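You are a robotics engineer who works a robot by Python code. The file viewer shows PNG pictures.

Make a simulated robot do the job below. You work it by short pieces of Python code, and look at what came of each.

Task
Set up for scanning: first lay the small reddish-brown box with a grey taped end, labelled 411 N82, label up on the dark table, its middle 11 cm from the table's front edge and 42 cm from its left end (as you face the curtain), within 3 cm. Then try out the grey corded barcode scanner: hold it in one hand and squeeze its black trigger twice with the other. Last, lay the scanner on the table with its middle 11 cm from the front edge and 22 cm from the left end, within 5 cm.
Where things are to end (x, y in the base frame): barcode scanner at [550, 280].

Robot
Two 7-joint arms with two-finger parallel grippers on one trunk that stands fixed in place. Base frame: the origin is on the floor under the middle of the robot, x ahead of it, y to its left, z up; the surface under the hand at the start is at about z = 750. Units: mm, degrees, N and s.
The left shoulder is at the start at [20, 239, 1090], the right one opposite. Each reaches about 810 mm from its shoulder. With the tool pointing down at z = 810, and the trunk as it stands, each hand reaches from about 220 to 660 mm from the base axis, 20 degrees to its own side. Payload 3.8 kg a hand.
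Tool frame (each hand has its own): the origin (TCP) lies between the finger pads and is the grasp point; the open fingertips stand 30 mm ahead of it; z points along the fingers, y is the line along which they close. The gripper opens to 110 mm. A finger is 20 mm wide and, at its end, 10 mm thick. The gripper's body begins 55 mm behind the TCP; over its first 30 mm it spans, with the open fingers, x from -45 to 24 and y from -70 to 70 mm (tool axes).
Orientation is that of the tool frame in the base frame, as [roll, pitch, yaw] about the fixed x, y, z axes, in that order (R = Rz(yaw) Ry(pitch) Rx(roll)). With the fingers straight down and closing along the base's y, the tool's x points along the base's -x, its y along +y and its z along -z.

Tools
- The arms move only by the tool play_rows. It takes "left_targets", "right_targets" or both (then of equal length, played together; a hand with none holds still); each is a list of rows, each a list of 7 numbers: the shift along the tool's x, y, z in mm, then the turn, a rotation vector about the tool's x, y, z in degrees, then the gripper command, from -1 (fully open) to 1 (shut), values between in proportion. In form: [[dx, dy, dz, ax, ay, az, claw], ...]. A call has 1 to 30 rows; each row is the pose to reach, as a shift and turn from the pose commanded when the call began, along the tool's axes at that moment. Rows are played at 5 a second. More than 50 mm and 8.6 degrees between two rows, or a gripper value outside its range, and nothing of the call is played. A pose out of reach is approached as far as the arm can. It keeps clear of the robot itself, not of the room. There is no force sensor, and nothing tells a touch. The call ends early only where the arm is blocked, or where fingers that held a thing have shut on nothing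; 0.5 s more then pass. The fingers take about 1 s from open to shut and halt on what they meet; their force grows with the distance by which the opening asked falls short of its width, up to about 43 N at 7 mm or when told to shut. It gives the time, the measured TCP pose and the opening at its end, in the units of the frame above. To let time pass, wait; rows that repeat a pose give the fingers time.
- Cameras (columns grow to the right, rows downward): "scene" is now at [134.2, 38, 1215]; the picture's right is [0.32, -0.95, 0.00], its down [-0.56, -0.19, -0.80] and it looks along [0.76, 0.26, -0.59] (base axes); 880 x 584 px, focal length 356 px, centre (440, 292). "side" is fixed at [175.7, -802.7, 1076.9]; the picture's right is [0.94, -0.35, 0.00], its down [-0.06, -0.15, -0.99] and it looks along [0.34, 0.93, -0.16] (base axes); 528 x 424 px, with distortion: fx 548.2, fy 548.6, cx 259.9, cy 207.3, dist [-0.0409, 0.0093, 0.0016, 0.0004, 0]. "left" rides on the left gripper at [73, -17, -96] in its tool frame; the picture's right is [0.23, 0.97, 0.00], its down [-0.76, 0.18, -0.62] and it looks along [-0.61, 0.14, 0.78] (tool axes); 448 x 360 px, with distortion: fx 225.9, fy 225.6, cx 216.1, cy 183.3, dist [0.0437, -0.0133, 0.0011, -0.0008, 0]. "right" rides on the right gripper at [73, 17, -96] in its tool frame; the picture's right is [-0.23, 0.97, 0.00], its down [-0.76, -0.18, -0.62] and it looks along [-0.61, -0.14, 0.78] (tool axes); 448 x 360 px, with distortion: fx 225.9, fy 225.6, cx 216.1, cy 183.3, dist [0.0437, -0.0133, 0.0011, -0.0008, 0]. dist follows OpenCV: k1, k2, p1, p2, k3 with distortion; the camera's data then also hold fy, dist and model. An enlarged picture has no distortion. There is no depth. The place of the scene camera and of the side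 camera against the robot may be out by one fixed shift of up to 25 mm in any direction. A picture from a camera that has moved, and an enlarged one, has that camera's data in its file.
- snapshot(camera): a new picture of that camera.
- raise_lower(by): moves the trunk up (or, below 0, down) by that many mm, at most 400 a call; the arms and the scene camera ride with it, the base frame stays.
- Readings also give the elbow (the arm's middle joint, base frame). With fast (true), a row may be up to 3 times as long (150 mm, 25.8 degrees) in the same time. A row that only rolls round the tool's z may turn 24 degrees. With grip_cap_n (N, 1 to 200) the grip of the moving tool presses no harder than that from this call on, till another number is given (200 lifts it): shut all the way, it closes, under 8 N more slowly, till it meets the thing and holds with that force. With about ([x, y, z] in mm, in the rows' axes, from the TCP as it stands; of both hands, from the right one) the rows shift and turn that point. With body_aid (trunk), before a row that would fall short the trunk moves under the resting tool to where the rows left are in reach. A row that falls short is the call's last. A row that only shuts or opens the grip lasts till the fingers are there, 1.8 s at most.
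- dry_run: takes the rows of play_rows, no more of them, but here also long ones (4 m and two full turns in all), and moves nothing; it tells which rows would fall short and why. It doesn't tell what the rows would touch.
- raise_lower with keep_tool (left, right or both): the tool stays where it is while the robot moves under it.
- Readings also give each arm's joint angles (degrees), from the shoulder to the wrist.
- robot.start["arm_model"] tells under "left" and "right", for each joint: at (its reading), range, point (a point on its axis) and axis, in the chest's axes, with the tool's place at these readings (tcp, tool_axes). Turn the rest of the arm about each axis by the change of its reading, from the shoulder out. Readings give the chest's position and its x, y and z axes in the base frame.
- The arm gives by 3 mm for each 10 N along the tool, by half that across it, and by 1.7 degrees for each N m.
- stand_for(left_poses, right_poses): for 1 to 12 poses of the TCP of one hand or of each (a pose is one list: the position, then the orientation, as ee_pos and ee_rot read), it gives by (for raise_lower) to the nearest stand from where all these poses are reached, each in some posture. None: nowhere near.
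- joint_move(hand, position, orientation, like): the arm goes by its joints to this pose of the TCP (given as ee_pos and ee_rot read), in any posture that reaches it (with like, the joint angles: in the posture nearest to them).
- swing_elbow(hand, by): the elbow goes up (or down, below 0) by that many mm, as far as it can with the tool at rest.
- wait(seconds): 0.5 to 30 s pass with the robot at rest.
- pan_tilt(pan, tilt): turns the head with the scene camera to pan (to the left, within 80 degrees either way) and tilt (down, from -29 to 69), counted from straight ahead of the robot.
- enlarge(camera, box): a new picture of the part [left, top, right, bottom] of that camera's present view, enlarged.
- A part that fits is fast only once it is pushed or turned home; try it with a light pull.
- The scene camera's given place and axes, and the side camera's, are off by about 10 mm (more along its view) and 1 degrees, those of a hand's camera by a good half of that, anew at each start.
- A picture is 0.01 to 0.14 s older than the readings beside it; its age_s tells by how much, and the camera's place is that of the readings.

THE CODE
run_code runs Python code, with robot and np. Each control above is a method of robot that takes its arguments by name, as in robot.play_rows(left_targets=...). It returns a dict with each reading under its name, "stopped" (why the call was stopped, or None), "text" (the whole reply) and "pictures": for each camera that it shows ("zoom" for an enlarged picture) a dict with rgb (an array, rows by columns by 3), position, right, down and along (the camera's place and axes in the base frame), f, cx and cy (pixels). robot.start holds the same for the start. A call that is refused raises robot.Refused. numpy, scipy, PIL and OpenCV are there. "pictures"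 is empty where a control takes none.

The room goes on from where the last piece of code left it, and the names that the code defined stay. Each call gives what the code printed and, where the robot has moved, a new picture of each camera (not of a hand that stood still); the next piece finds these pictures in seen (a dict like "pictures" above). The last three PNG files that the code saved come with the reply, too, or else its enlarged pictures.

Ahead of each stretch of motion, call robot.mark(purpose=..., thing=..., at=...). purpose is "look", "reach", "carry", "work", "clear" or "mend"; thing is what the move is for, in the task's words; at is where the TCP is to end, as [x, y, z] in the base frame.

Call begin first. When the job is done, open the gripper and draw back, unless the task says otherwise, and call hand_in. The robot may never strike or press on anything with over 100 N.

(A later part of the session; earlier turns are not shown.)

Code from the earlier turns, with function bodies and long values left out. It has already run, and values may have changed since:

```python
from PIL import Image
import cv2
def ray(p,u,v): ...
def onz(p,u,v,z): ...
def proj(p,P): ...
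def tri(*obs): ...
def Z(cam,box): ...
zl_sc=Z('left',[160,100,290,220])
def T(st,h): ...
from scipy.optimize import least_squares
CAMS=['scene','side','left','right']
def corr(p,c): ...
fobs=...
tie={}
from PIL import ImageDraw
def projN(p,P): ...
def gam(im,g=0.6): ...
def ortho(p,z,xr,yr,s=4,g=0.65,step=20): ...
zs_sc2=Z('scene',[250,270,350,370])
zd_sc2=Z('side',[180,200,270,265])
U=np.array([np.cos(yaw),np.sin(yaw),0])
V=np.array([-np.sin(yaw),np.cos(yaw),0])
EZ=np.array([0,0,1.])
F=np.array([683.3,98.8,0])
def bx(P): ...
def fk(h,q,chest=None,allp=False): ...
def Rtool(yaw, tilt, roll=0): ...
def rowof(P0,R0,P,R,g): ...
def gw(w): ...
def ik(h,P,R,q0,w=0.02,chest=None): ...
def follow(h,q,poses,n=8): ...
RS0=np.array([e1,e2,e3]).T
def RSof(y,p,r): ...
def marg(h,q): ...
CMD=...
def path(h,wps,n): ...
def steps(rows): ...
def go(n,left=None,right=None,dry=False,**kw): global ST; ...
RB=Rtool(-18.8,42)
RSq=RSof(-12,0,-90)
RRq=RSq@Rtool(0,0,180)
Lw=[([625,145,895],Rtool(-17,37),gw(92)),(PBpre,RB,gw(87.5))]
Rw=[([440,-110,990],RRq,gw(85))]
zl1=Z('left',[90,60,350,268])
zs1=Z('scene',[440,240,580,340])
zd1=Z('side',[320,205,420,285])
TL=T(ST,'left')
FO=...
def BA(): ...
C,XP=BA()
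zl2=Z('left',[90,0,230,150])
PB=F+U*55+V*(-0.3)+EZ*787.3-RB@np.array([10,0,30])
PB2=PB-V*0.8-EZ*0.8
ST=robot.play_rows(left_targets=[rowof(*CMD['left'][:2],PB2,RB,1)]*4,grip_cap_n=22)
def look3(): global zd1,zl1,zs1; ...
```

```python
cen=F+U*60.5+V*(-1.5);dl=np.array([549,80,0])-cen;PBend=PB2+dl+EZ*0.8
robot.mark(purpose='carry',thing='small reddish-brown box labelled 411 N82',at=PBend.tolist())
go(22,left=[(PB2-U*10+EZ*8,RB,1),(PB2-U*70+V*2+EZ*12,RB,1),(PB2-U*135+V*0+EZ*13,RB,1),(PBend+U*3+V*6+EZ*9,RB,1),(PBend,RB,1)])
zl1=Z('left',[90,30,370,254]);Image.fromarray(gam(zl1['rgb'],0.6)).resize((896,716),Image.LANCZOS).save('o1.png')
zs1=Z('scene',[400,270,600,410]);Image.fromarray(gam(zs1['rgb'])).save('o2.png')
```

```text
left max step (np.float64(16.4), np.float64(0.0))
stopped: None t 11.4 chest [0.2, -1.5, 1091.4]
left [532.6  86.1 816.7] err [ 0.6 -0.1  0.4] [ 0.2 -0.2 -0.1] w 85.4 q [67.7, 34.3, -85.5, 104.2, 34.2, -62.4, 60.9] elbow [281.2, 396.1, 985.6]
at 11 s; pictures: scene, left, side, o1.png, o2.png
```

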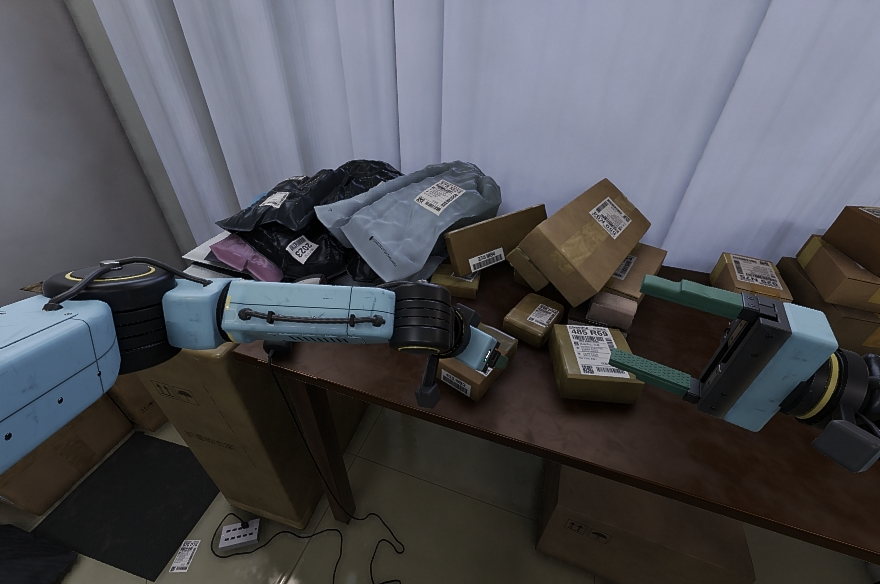

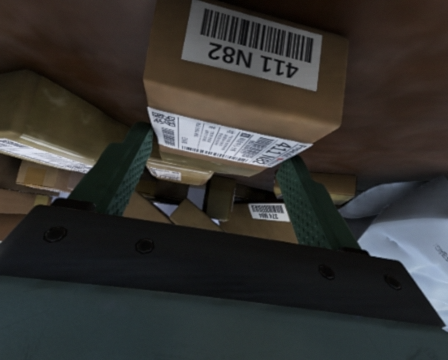

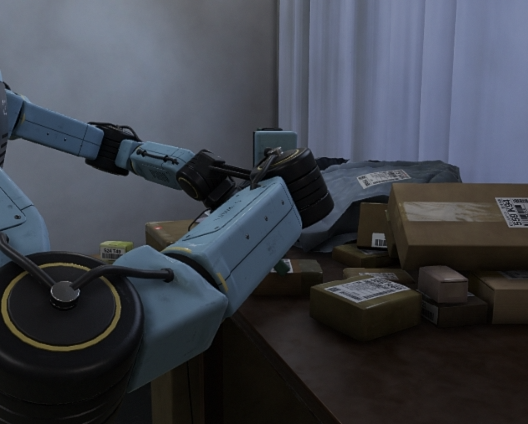

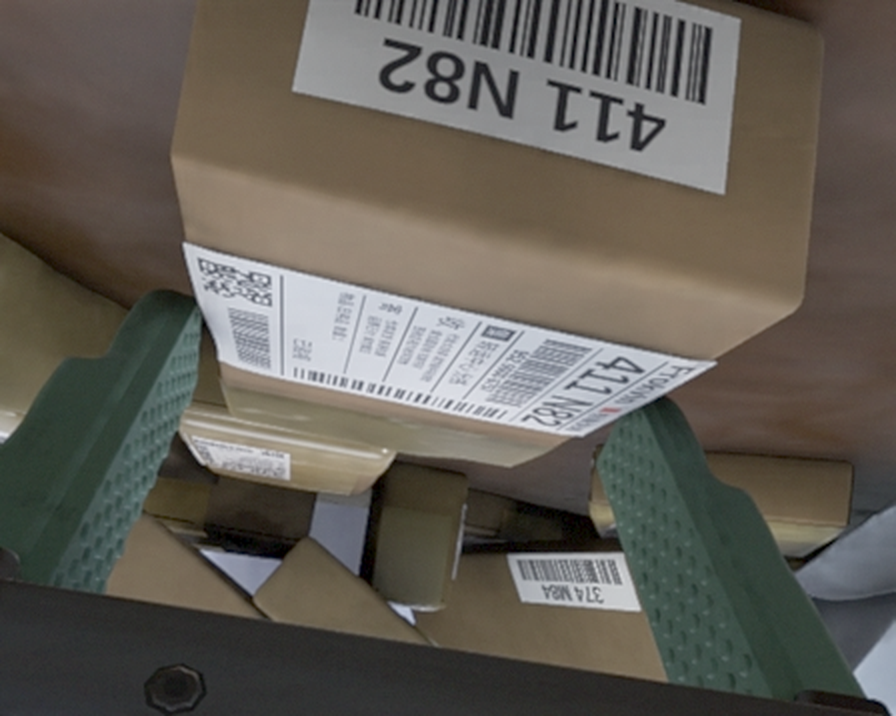

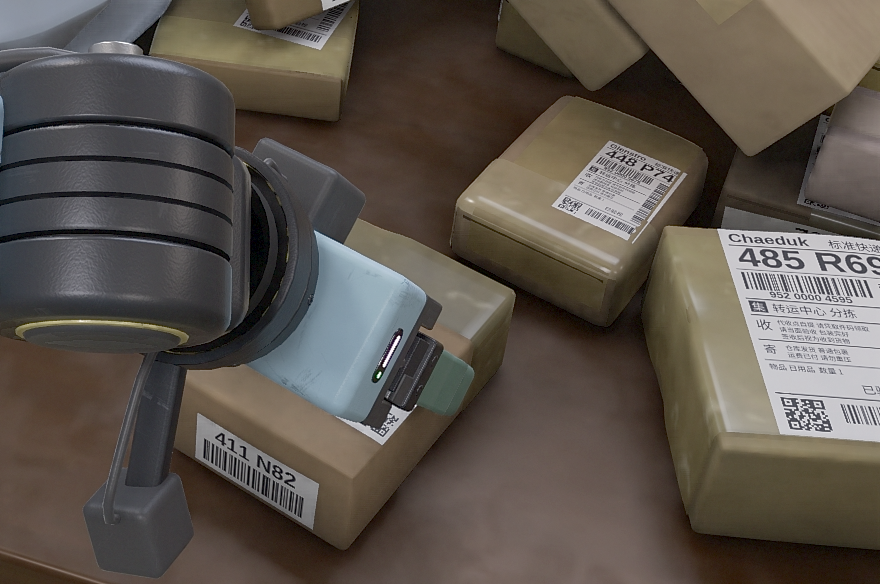

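```python
OS0=np.array([448.8,416.5,768.9])
RLs=Rtool(0,15);PLs=np.array([53,0,0])-RLs[:,2]*17   # left hand in the scanner frame
RRs=Rtool(0,0,180);PRs=np.array([103,-3,-15.])
PG=OS0+RS0@PLs;RG=RS0@RLs
print(PG,[ (PG+RG@np.array([x,y,30]))[2] for x in(-10,10) for y in (-42,42)])
OSq=np.array([520,170,945.])-RSq[:,0]*103
L=[(PBend+EZ*40,RB,-1),(PG+EZ*100,RG,gw(64)),(PG,RG,gw(39)),(PG+EZ*70,RG,gw(39)),(OSq+RSq@PLs,RSq@RLs,gw(39)),(OSq+RSq@PLs,RSq@RLs,gw(39)),(OSq+RSq@PLs,RSq@RLs,gw(39))]
Rr=[tuple(CMD['right'])]*4+[(OSq+RSq@(PRs-[0,0,70]),RRq,gw(80)),(OSq+RSq@PRs,RRq,gw(80)),(OSq+RSq@PRs,RRq,gw(45))]
print(robot.dry_run(left_targets=[rowof(*CMD['left'][:2],*w) for w in L],right_targets=[rowof(*CMD['right'][:2],*w) for w in Rr])['text'])
print(OSq,OSq+RSq@PLs,OSq+RSq@PRs)
follow('left',ST['left_joint angles'],[w[:2] for w in L[:5]])
follow('right',ST['right_joint angles'],[w[:2] for w in Rr[4:6]])
```

```text
[493.1 432.8 788.9] [np.float64(768.6325472263062), np.float64(759.5155011029037), np.float64(762.0230729720928), np.float64(752.9060268486903)]
every row is in reach
[419.3 191.4 945. ] [470.2 197.4 945. ] [516.9 155.3 948. ]
left [532.   86.2 856.3] [ 71.6  34.8 -83.5 106.9  39.  -66.2  60. ] err 0.0 elbow [ 288.5  399.7 1003.6]
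left [493.1 432.8 888.9] [ 74.9  71.6 -75.1  98.3  76.1 -73.1  46. ] err 0.0 elbow [ 146.8  536.6 1063.1]
left [493.1 432.8 788.9] [ 65.5  68.9 -79.9  94.   70.2 -59.7  47.7] err 0.0 elbow [ 152.7  530.1 1034.7]
left [493.1 432.8 858.9] [ 71.9  71.2 -76.6  97.7  74.3 -69.   46.5] err 0.0 elbow [ 147.   535.7 1055.3]
left [470.2 197.4 945. ] [ 46.4  55.1 -52.4  88.5 157.3 -61.5  -1.2] err 0.0 elbow [180.2 490.7 962. ]
right [502.3  86.9 948. ] [  49.9   19.5  -57.2   88.8  -64.7   27.3 -151.4] err 0.0 elbow [ 269.5 -322.3  900.7]
right [516.9 155.3 948. ] [  53.3    8.2  -59.3   77.3  -66.2   25.9 -153.1] err 0.0 elbow [ 288.  -258.7  908.5]
at 11 s; pictures: scene, side
```

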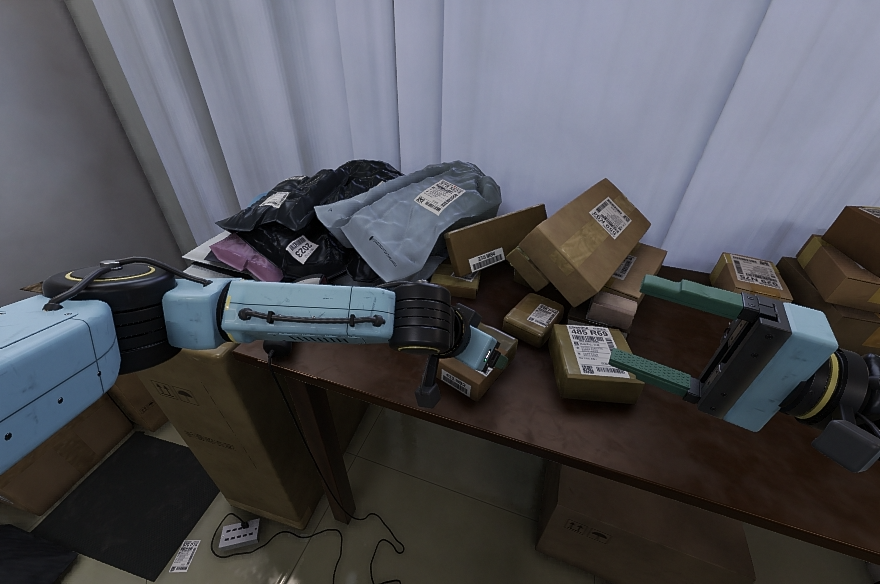

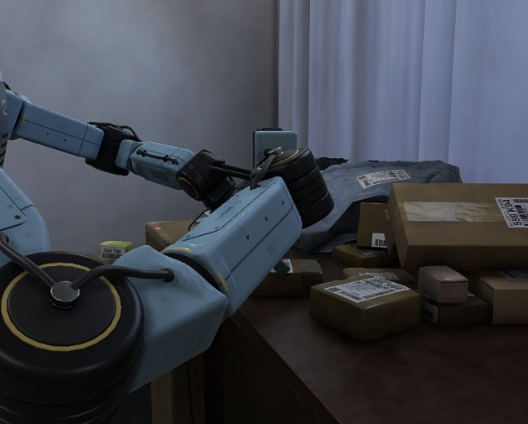

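```python
robot.mark(purpose='clear',thing='small reddish-brown box labelled 411 N82',at=PBend.tolist())
ST=robot.play_rows(left_targets=[[0,0,0,0,0,0,gw(102)]]);CMD['left'][2]=gw(102);print(ST['left_width'],ST['stopped'])
assert ST['left_width']>95
robot.mark(purpose='reach',thing='grey corded barcode scanner',at=PG.tolist())
PGpre=PG-RG[:,2]*45
go(18,left=[(PBend+EZ*40-U*10,Rtool(-17,40),gw(102)),(PGpre+np.array([0,-45,30]),RG,gw(68)),(PGpre,RG,gw(64))])
zl3=Z('left',[130,60,330,220]);Image.fromarray(gam(zl3['rgb'],0.7)).resize((896,716),Image.LANCZOS).save('o1.png')
zs3=Z('scene',[220,260,380,380]);Image.fromarray(gam(zs3['rgb'])).save('o2.png')
zs4=Z('scene',[400,290,580,420]);Image.fromarray(gam(zs4['rgb'])).save('o3.png')
```

```text
102.3 None
left max step (np.float64(39.9), np.float64(5.6))
stopped: None t 16.1 chest [-0.0, -1.2, 1089.9]
left [477.4 431.3 830.6] err [-0.1 -1.4 -0.5] [-0.1 -0.  -0.1] w 63.9 q [66.0, 73.1, -74.9, 100.4, 71.7, -65.4, 48.1] elbow [133.4, 539.4, 1045.8]
at 16 s; pictures: scene, left, side, o1.png, o2.png, o3.png
```

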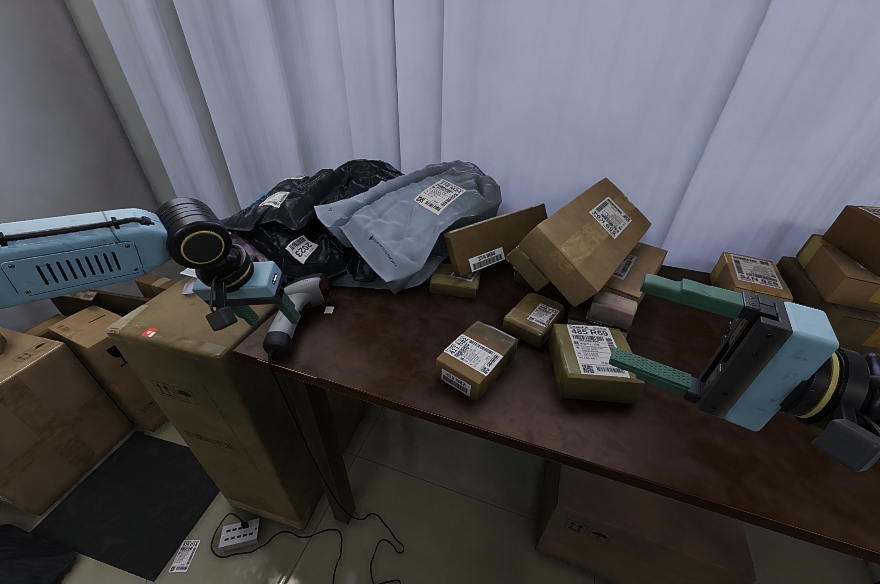

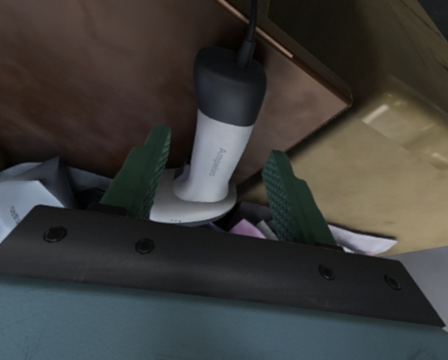

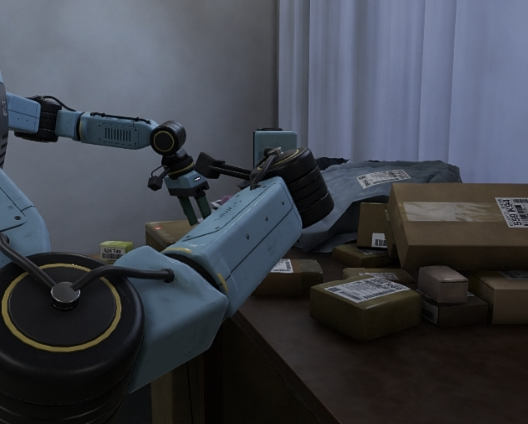

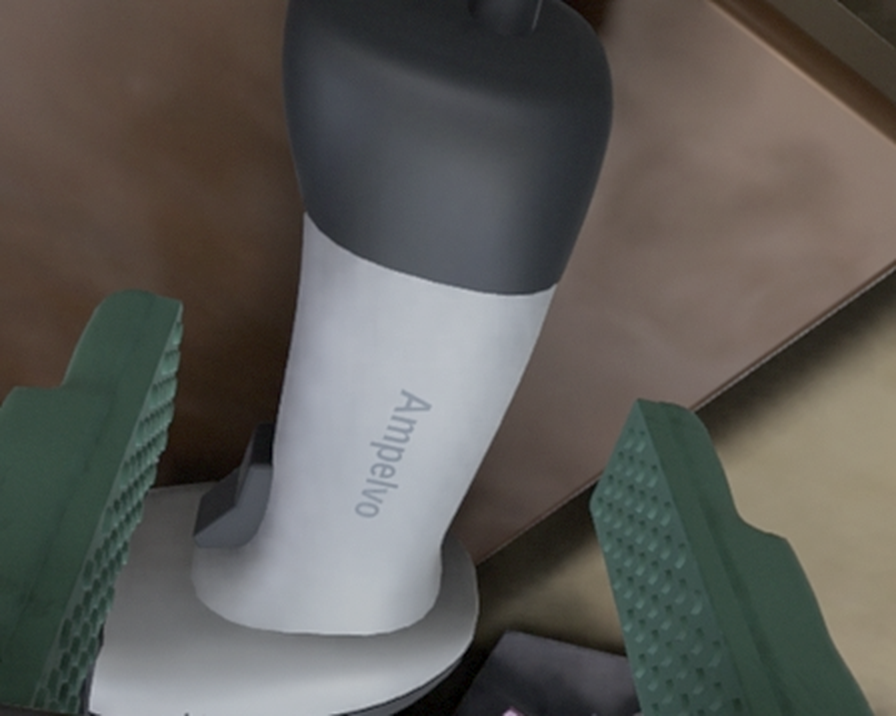

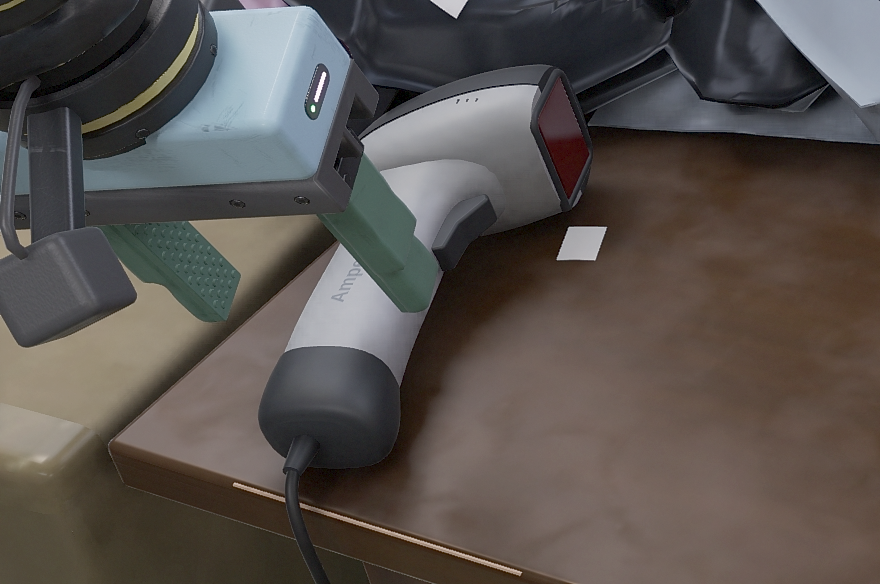

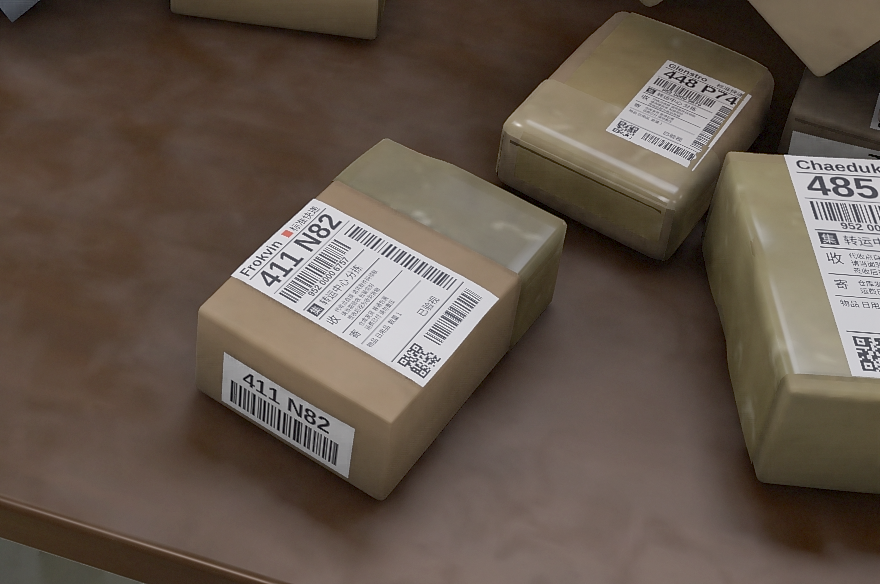

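```python
a=corr(zs4,C['scene']);cs=np.array([onz(a,u,v,794) for u,v in [(198,309),(392,423),(567,221),(385,138)]]);print(cs,cs.mean(0),'edge',onz(a,0,496,750),onz(a,290,583,750))
def orthoS(p,O,R,l,sr=(-10,190),tr=(-70,60),s=4,g=0.65):
    ss=np.arange(sr[1],sr[0],-1/s);ts=np.arange(tr[1],tr[0],-1/s);S_,T_=np.meshgrid(ss,ts,indexing='ij')
    uv=projN(p,np.stack([S_,T_,np.full_like(S_,l)],-1)@R.T+O).astype(np.float32)
    im=Image.fromarray(gam(cv2.remap(np.ascontiguousarray(p['rgb']),uv[...,0],uv[...,1],cv2.INTER_CUBIC),g));d=ImageDraw.Draw(im,'RGBA')
    for x in range(int(np.ceil(sr[0]/10))*10,sr[1],10): d.line([(0,(sr[1]-x)*s),(im.width,(sr[1]-x)*s)],fill=(0,255,255,60));d.text((2,(sr[1]-x)*s),str(x),fill='yellow')
    for y in range(int(np.ceil(tr[0]/10))*10,tr[1],10): d.line([((tr[1]-y)*s,0),((tr[1]-y)*s,im.height)],fill=(0,255,255,60));d.text(((tr[1]-y)*s,2),str(y),fill='yellow')
    return im
l=corr(zl3,C['left']);a=corr(zs_sc2,C['scene']);b=corr(zd_sc2,C['side'])
for k,o in {'A':[(l,415/2,403/2),(a,317,299),(b,161,198.5)],'o':[(l,367/2,510/2),(a,357,232),(b,222.5,183)],'hi top':[(l,195/2,540/2),(a,497,176),(b,685/2,196)],'lo top':[(l,252/2,465/2),(a,444,240),(b,531/2,209)]}.items():
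    X,e=tri(*o);print(k,X,e,RS0.T@(X-OS0))
Image.fromarray(np.hstack([np.array(orthoS(l,OS0,RS0,0)),np.array(orthoS(corr(zl_sc,C['left']),OS0,RS0,0))])).save('o1.png')
```

```text
[[506.8 138.1 794. ]
 [480.9  60.1 794. ]
 [599.1  19.9 794. ]
 [621.8  97.7 794. ]] [552.2  78.9 794. ] edge [438.7 186.8 750. ] [440.2  81.  750. ]
A [500.7 439.3 788.2] [0.4, 0.8, 0.4] [57.7  3.9 15.5]
o [528.8 445.8 791.6] [0.7, 0.8, 0.2] [86.6  1.4 16.4]
hi top [573.7 425.5 787. ] [0.2, 0.2, 0.3] [122.6 -30.8   5.4]
lo top [541.4 424.7 784.4] [1.0, 1.2, 0.7] [ 91.6 -21.6   6.2]
at 16 s; pictures: o1.png
```

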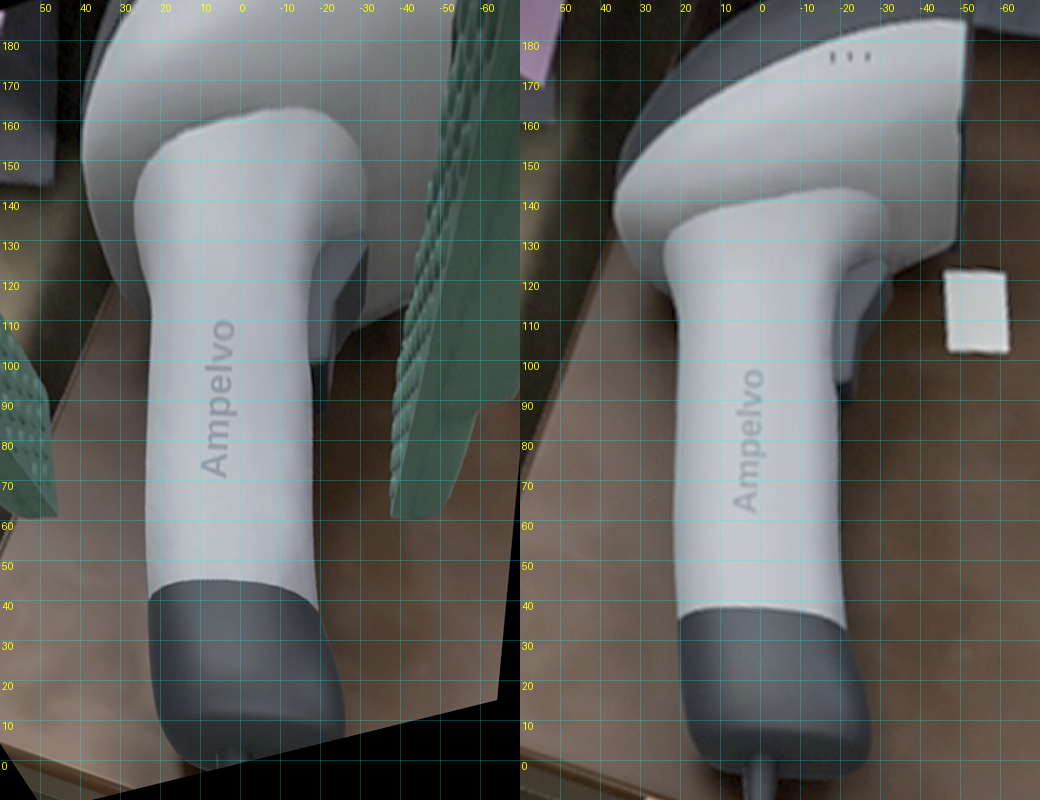

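```python
PLs=np.array([54,2.8,0])-RLs[:,2]*17.5;PG=OS0+RS0@PLs
go(7,left=[(PG,RG,gw(62))])
ST=robot.play_rows(left_targets=[[0,0,0,0,0,0,1]],grip_cap_n=40);CMD['left'][2]=1.0
print(ST['stopped'],ST['left_width'],ST['left_ee_pos'],ST['left_ee_rot'])
TG=T(ST,'left')
zl4=Z('left',[130,60,330,220]);Image.fromarray(gam(zl4['rgb'],0.7)).resize((896,716),Image.LANCZOS).save('o1.png')
zs3=Z('scene',[220,260,380,380]);Image.fromarray(gam(zs3['rgb'])).save('o2.png')
```

```text
left max step (np.float64(9.0), np.float64(0.0))
stopped: None t 17.8 chest [0.1, -1.2, 1089.9]
left [492.5 436.  788. ] err [-0.6  0.3 -1.1] [-0.1 -0.  -0.1] w 63.9 q [62.4, 69.0, -76.1, 93.6, 69.8, -60.4, 46.3] elbow [149.3, 527.9, 1030.6]
None 40.4 [492.5, 435.4, 788.6] [-173.3, 19.5, -160.6]
at 19 s; pictures: scene, left, side, o1.png, o2.png
```

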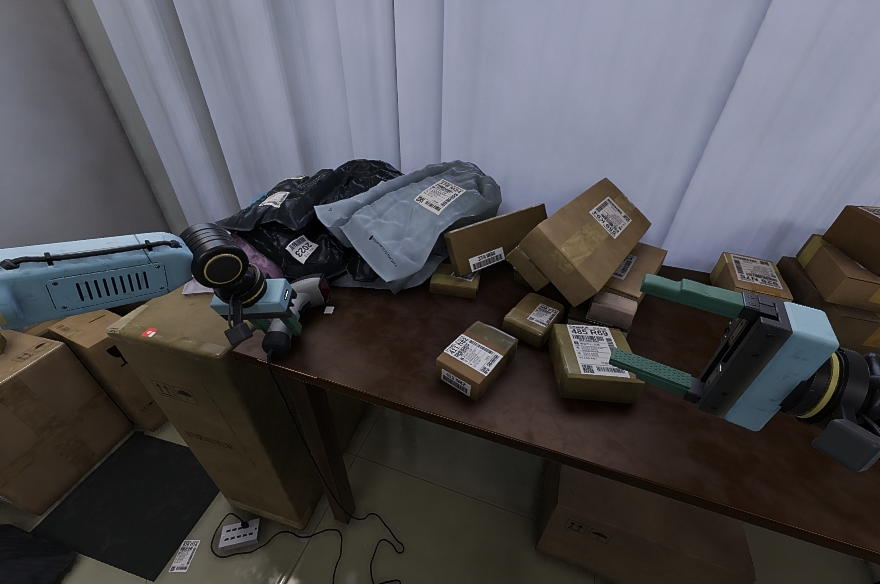

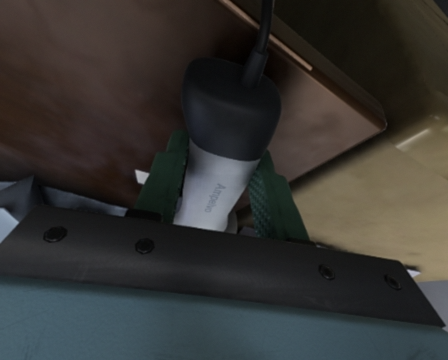

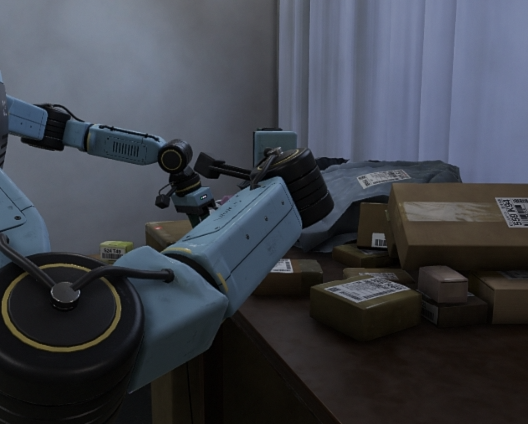

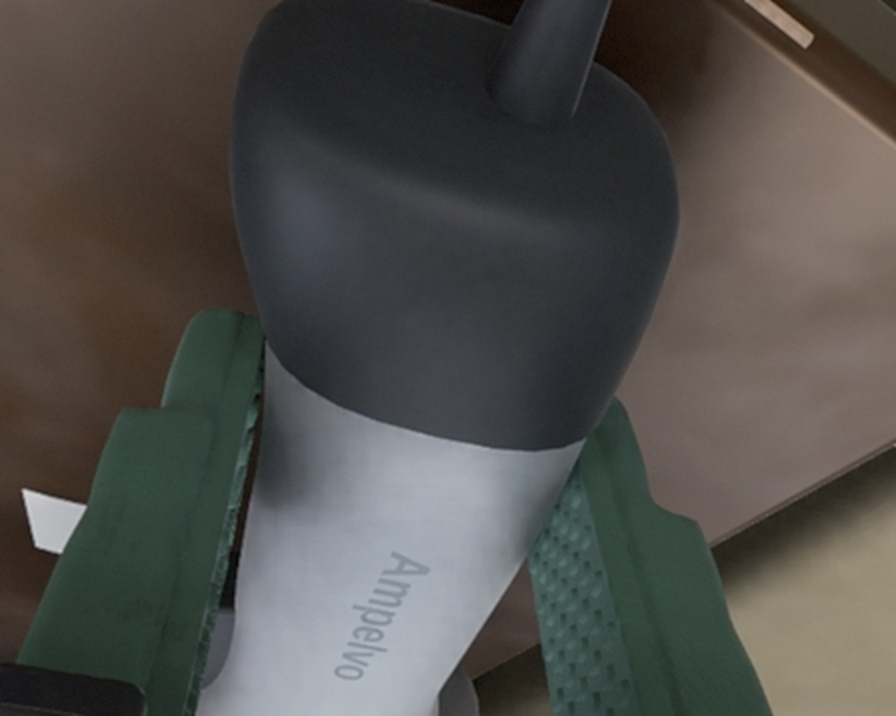

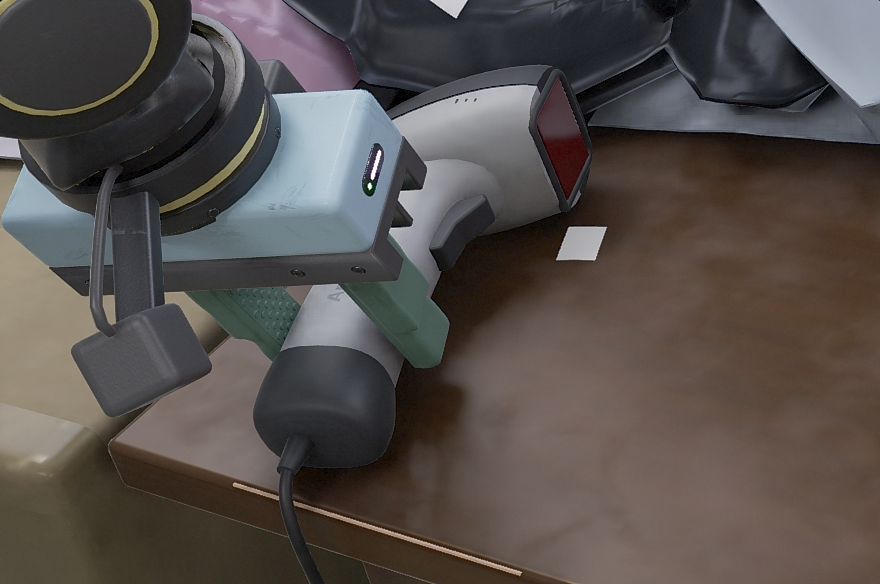

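```python
RSq=RSof(-10,0,-86);RRq=RSq@RRs
OSq=np.array([520,175,935.])-RSq[:,0]*103
PH=OSq+RSq@PLs;RH=RSq@RLs
Lw=[(PG+np.array([-15,-8,60]),RG,1),(PH,RH,1)]
Rw=[(OSq+RSq@(PRs-[0,0,70]),RRq,gw(72))]
d=robot.dry_run(left_targets=path('left',Lw,24).tolist(),right_targets=path('right',Rw,24).tolist())['text'];print(d)
if d.startswith('every row'):
    robot.mark(purpose='carry',thing='grey corded barcode scanner',at=PH.tolist())
    go(24,left=Lw,right=Rw)
    zl5=Z('left',[130,60,330,220]);Image.fromarray(gam(zl5['rgb'],0.7)).resize((896,716),Image.LANCZOS).save('o1.png')
    zr5=Z('right',[120,40,330,208]);Image.fromarray(gam(zr5['rgb'],0.7)).resize((896,716),Image.LANCZOS).save('o2.png')
    u,v=proj(corr(ST['pictures']['scene'],C['scene']),OSq+RSq[:,0]*90);BXS=[int(u-90),int(v-60),int(u+90),int(v+60)]
    zs5=Z('scene',BXS);Image.fromarray(gam(zs5['rgb'])).save('o3.png')
```

```text
every row is in reach
left max step (np.float64(21.0), np.float64(8.6))
right max step (np.float64(12.9), np.float64(0.3))
stopped: None t 24.2 chest [0.1, -1.1, 1090.1]
left [471.1 201.1 933.4] err [0.9 0.  0. ] [-0.1 -0.1  0.2] w 40.4 q [41.3, 54.4, -45.3, 89.8, 148.8, -60.6, 2.9] elbow [171.1, 489.1, 949.9]
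right [505.6  90.6 931.6] err [ 0.4 -0.7 -0.5] [ 0.1  0.1 -0. ] w 71.3 q [44.7, 14.7, -51.2, 82.8, -58.7, 33.6, -163.9] elbow [259.2, -295.6, 875.4]
Traceback (most recent call last):
  File "code22", line 13, in <module>
    u,v=proj(corr(ST['pictures']['scene'],C['scene']),OSq+RSq[:,0]*90);BXS=[int(u-90),int(v-60),int(u+90),int(v+60)]
                  ~~~~~~~~~~~~~~^^^^^^^^^
KeyError: 'scene'
at 24 s; pictures: scene, right, left, side, o1.png, o2.png
```

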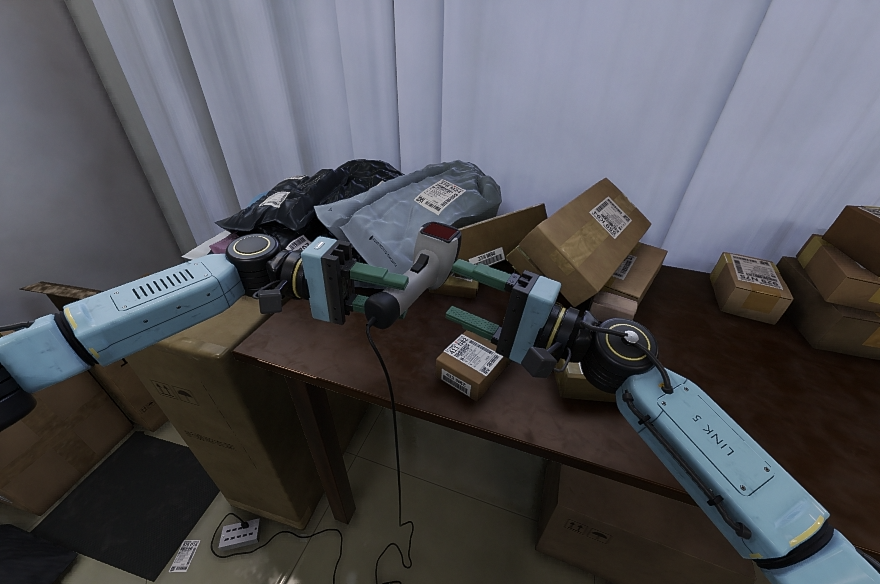

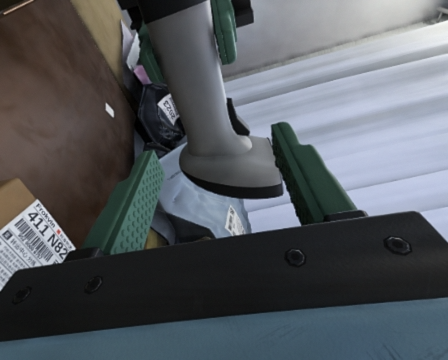

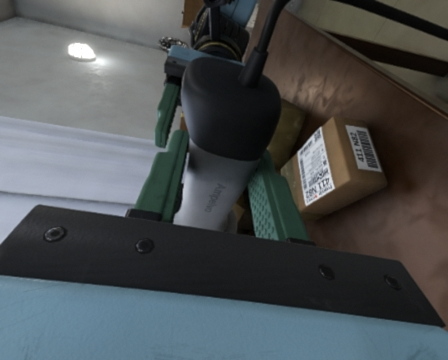

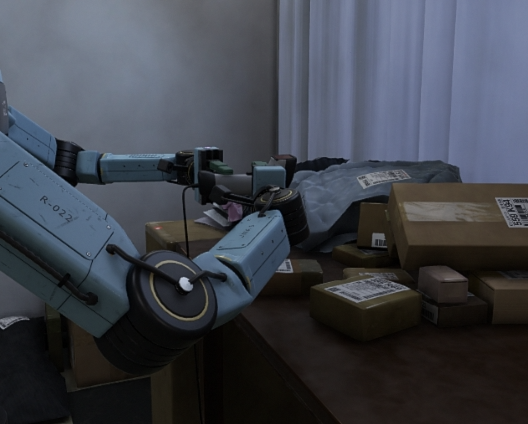

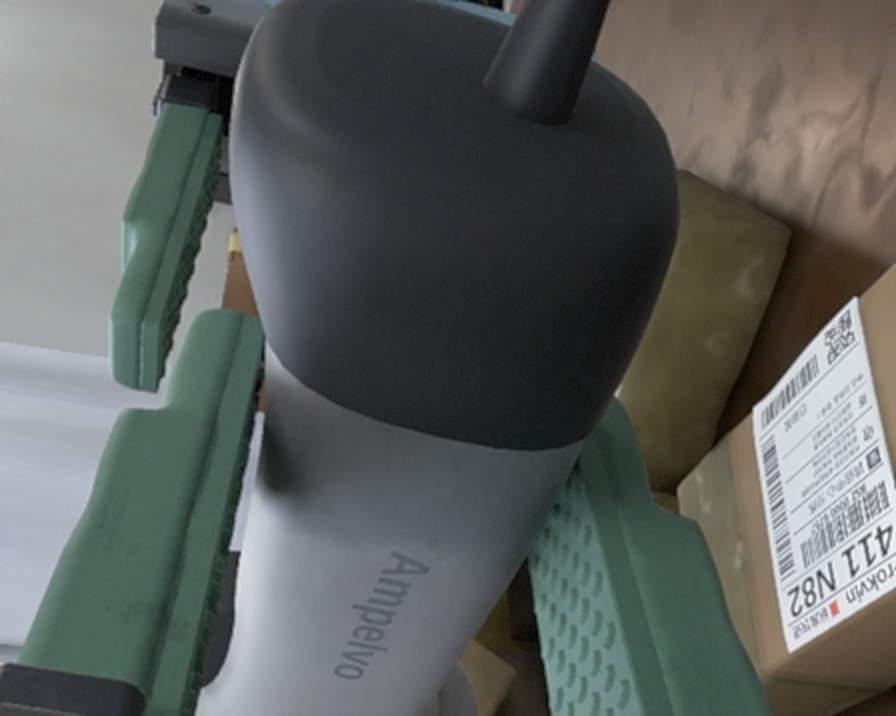

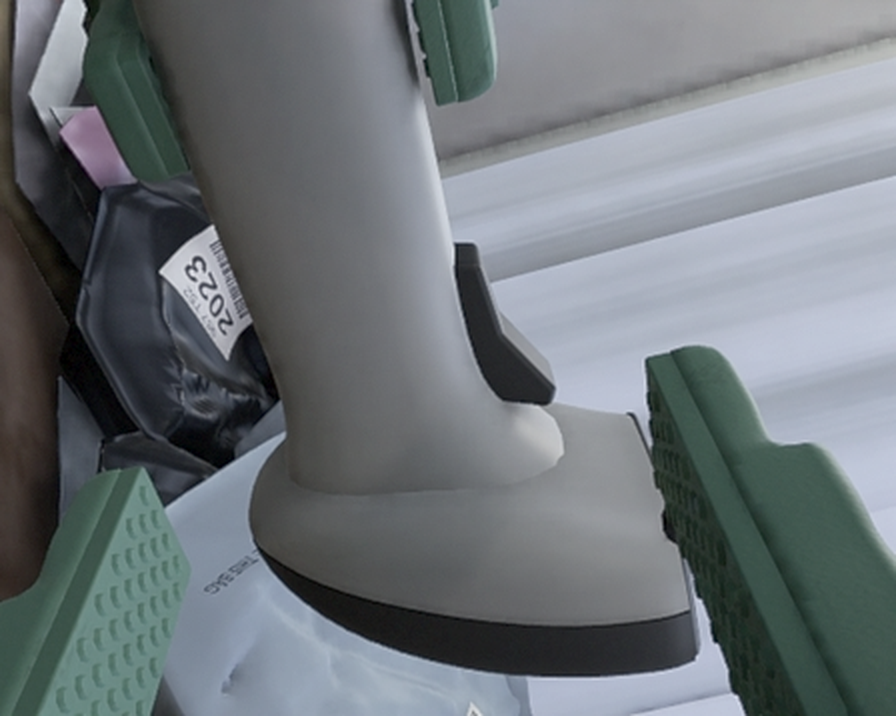

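```python
BXS=[350,210,515,320]
zs5=Z('scene',BXS);Image.fromarray(gam(zs5['rgb'])).save('o3.png')
r=corr(zr5,C['right'])
Image.fromarray(np.hstack([np.array(orthoS(r,OSq,RSq,0,sr=(40,190),s=5,tr=(-60,50))),np.array(orthoS(r,OSq,RSq,-6,sr=(40,190),s=5,tr=(-60,50)))])).save('o1.png')
zd5=Z('side',[190,130,310,226]);Image.fromarray(gam(zd5['rgb'])).resize((1056,850),Image.LANCZOS).save('o2.png')
TR=T(ST,'right');print(RSq.T@(TR[0]-OSq))
for sy in (-1,1): print(2*proj(r,TR[0]+TR[1]@np.array([9.5,sy*(71.3/2+.7),29.8])))
a=corr(zs5,C['scene'])
for p in [(90.5,-22.5,-6),(122,-31,-6),(90.5,-22.5,6),(122,-31,6)]: print(p,proj(a,OSq+RSq@p),2*proj(r,OSq+RSq@p))
```

```text
[103.5  -2.6 -85.6]
[137.6 479.9]
[642.9 372.5]
(90.5, -22.5, -6) [354.1 319.5] [492.3 249.8]
(122, -31, -6) [418.3 238.2] [565.1 400.2]
(90.5, -22.5, 6) [314.7 303.8] [487.9 227.8]
(122, -31, 6) [379.8 223.6] [557.7 373. ]
at 24 s; pictures: o3.png, o1.png, o2.png
```

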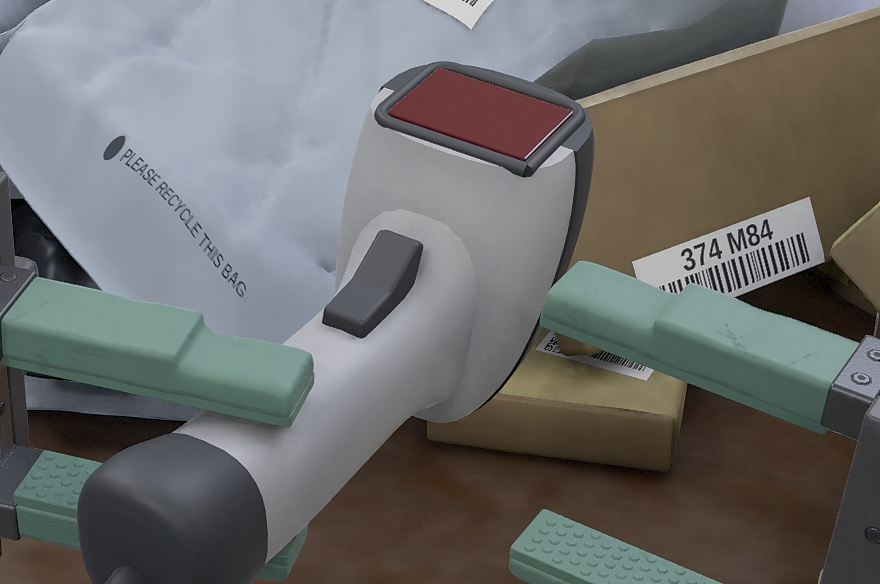

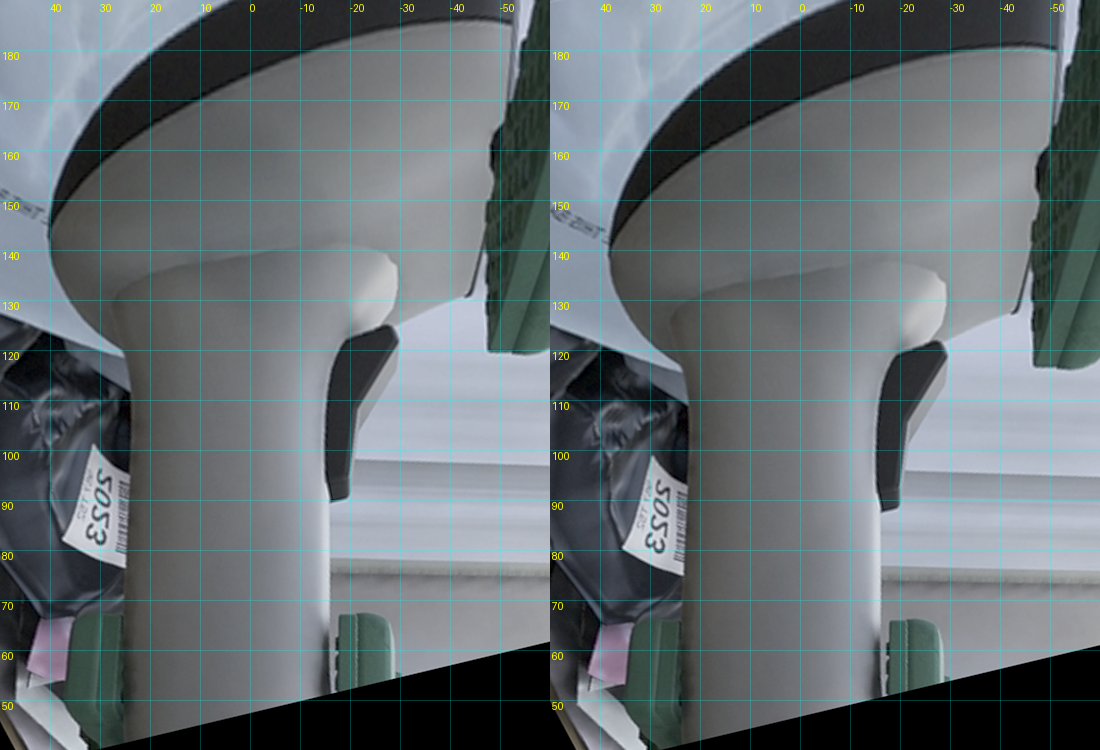

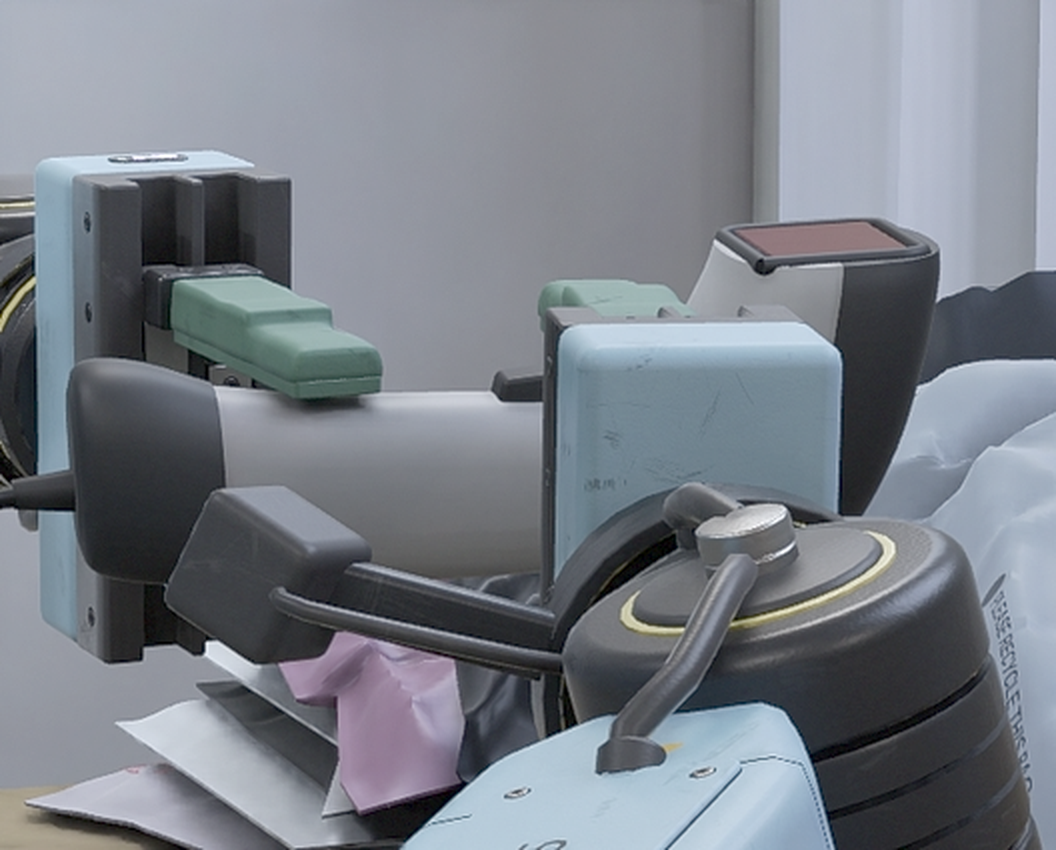

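```python
PRs=np.array([106.5,0.3,-14.]);PQ=OSq+RSq@PRs
Rw=[(PQ,RRq,gw(66))]
d=robot.dry_run(right_targets=path('right',Rw,8).tolist())['text'];print(d)
def look4():
    zr=Z('right',[130,50,330,210]);zs=Z('scene',BXS);return zr,zs
if d.startswith('every row'):
    robot.mark(purpose='reach',thing="barcode scanner's black trigger",at=PQ.tolist())
    go(8,right=Rw)
    zr6,zs6=look4();Image.fromarray(gam(zr6['rgb'],0.7)).resize((896,716),Image.LANCZOS).save('o1.png');Image.fromarray(gam(zs6['rgb'])).save('o2.png')
    orthoS(corr(zr6,C['right']),OSq,RSq,-3,sr=(40,190),s=5,tr=(-60,50)).save('o3.png')
```

```text
every row is in reach
right max step (np.float64(12.6), np.float64(0.0))
stopped: None t 26.2 chest [0.1, -1.1, 1090.1]
right [520.7 161.4 933.2] err [-0.3  0.7 -0.5] [0.2 0.1 0.2] w 64.9 q [48.4, 2.7, -52.0, 69.9, -60.1, 33.2, -167.3] elbow [271.9, -231.1, 889.9]
at 26 s; pictures: scene, right, side, o1.png, o2.png, o3.png
```

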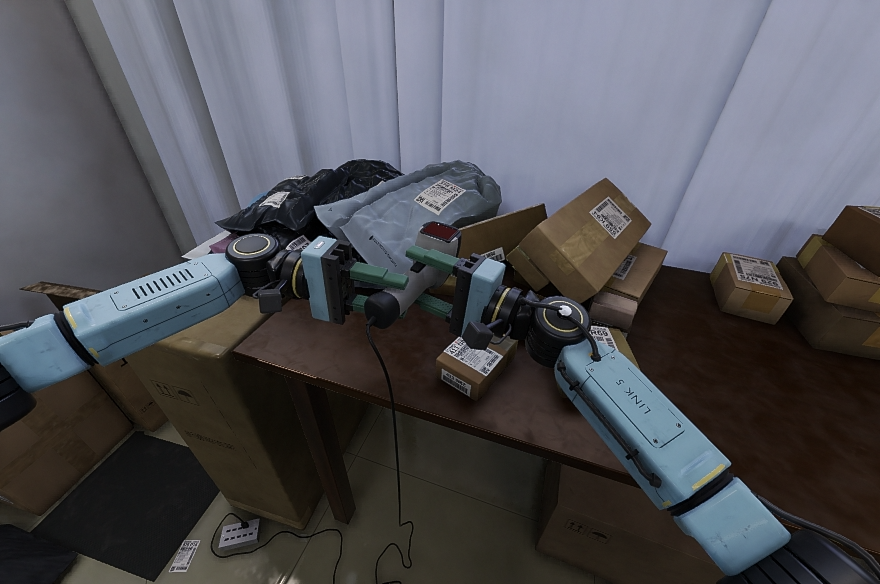

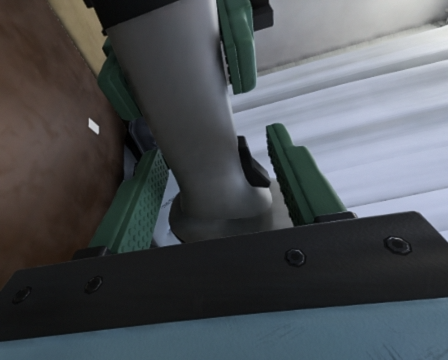

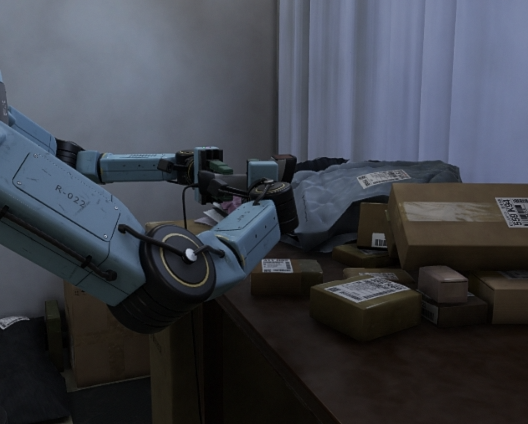

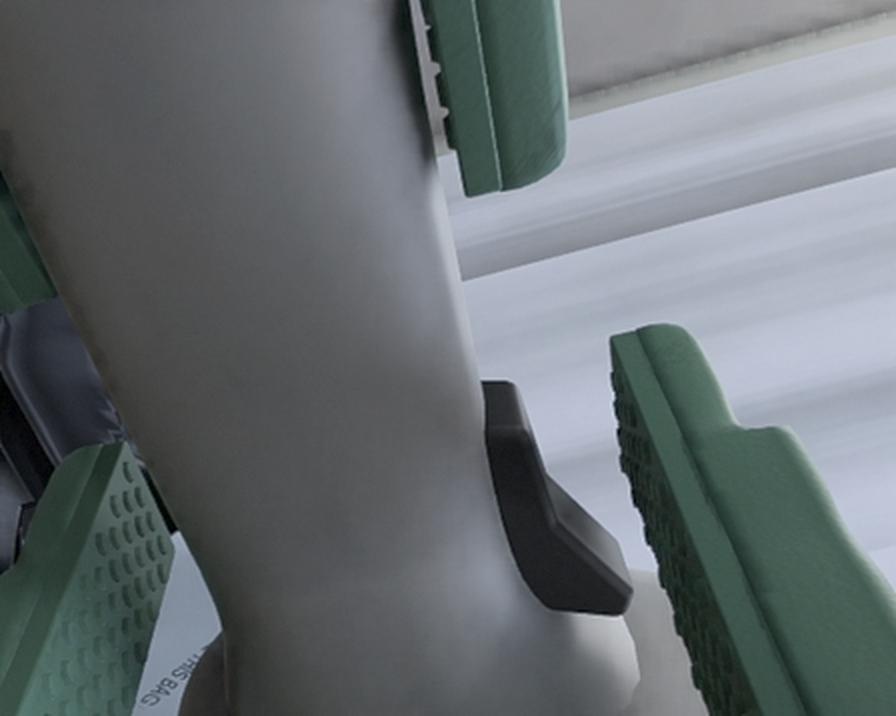

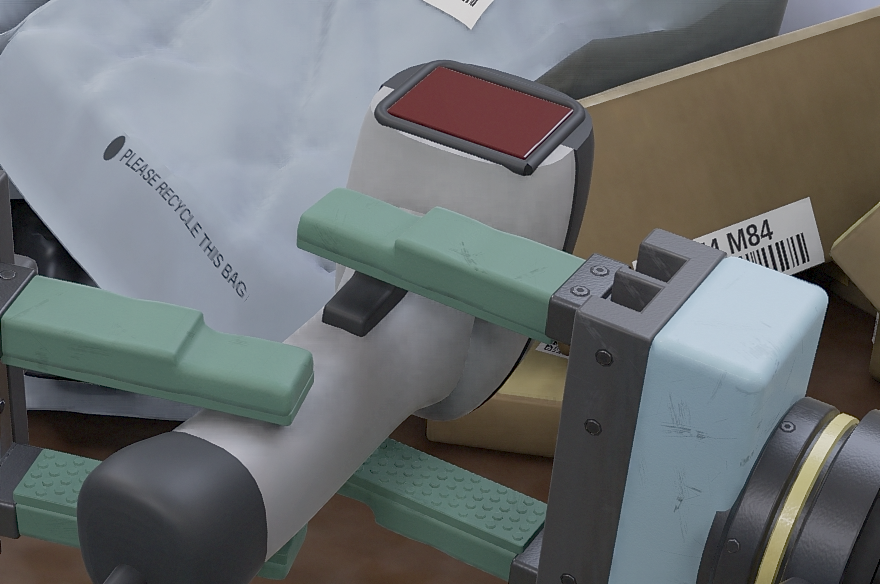

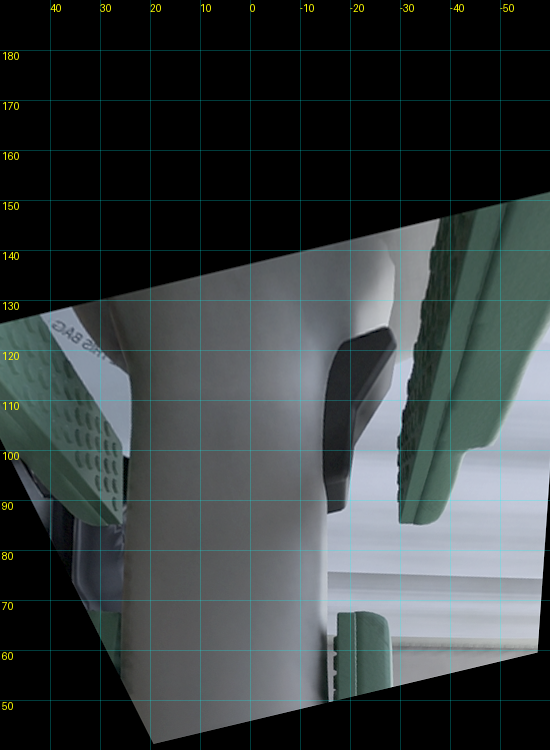

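```python
robot.mark(purpose='work',thing="barcode scanner's black trigger",at=PQ.tolist())
def squeeze(cap):
    global ST
    ST=robot.play_rows(right_targets=[[0,0,0,0,0,0,1]],grip_cap_n=cap);print('shut',ST['time'],ST['stopped'],ST['right_width'],ST['left_width'],ST['right_ee_pos'],ST['left_ee_pos'])
    A=look4()
    ST=robot.play_rows(right_targets=[[0,0,0,0,0,0,gw(66)]]);print('open',ST['time'],ST['stopped'],ST['right_width'],ST['left_width'],ST['right_ee_pos'],ST['left_ee_pos'])
    B=look4()
    Image.fromarray(gam(np.hstack([A[0]['rgb'],B[0]['rgb']]),0.7)).resize((1568,626),Image.LANCZOS).save('o1.png')
    Image.fromarray(gam(A[1]['rgb'])).save('o2.png');Image.fromarray(gam(B[1]['rgb'])).save('o3.png')
    return A,B
A1,B1=squeeze(18)
```

```text
shut 27.6 None 47.1 40.4 [521.7, 160.6, 933.2] [471.2, 201.3, 933.4]
open 28.2 None 65.9 40.4 [521.1, 160.8, 932.7] [471.2, 202.2, 934.7]
at 28 s; pictures: scene, side, o1.png, o2.png, o3.png
```

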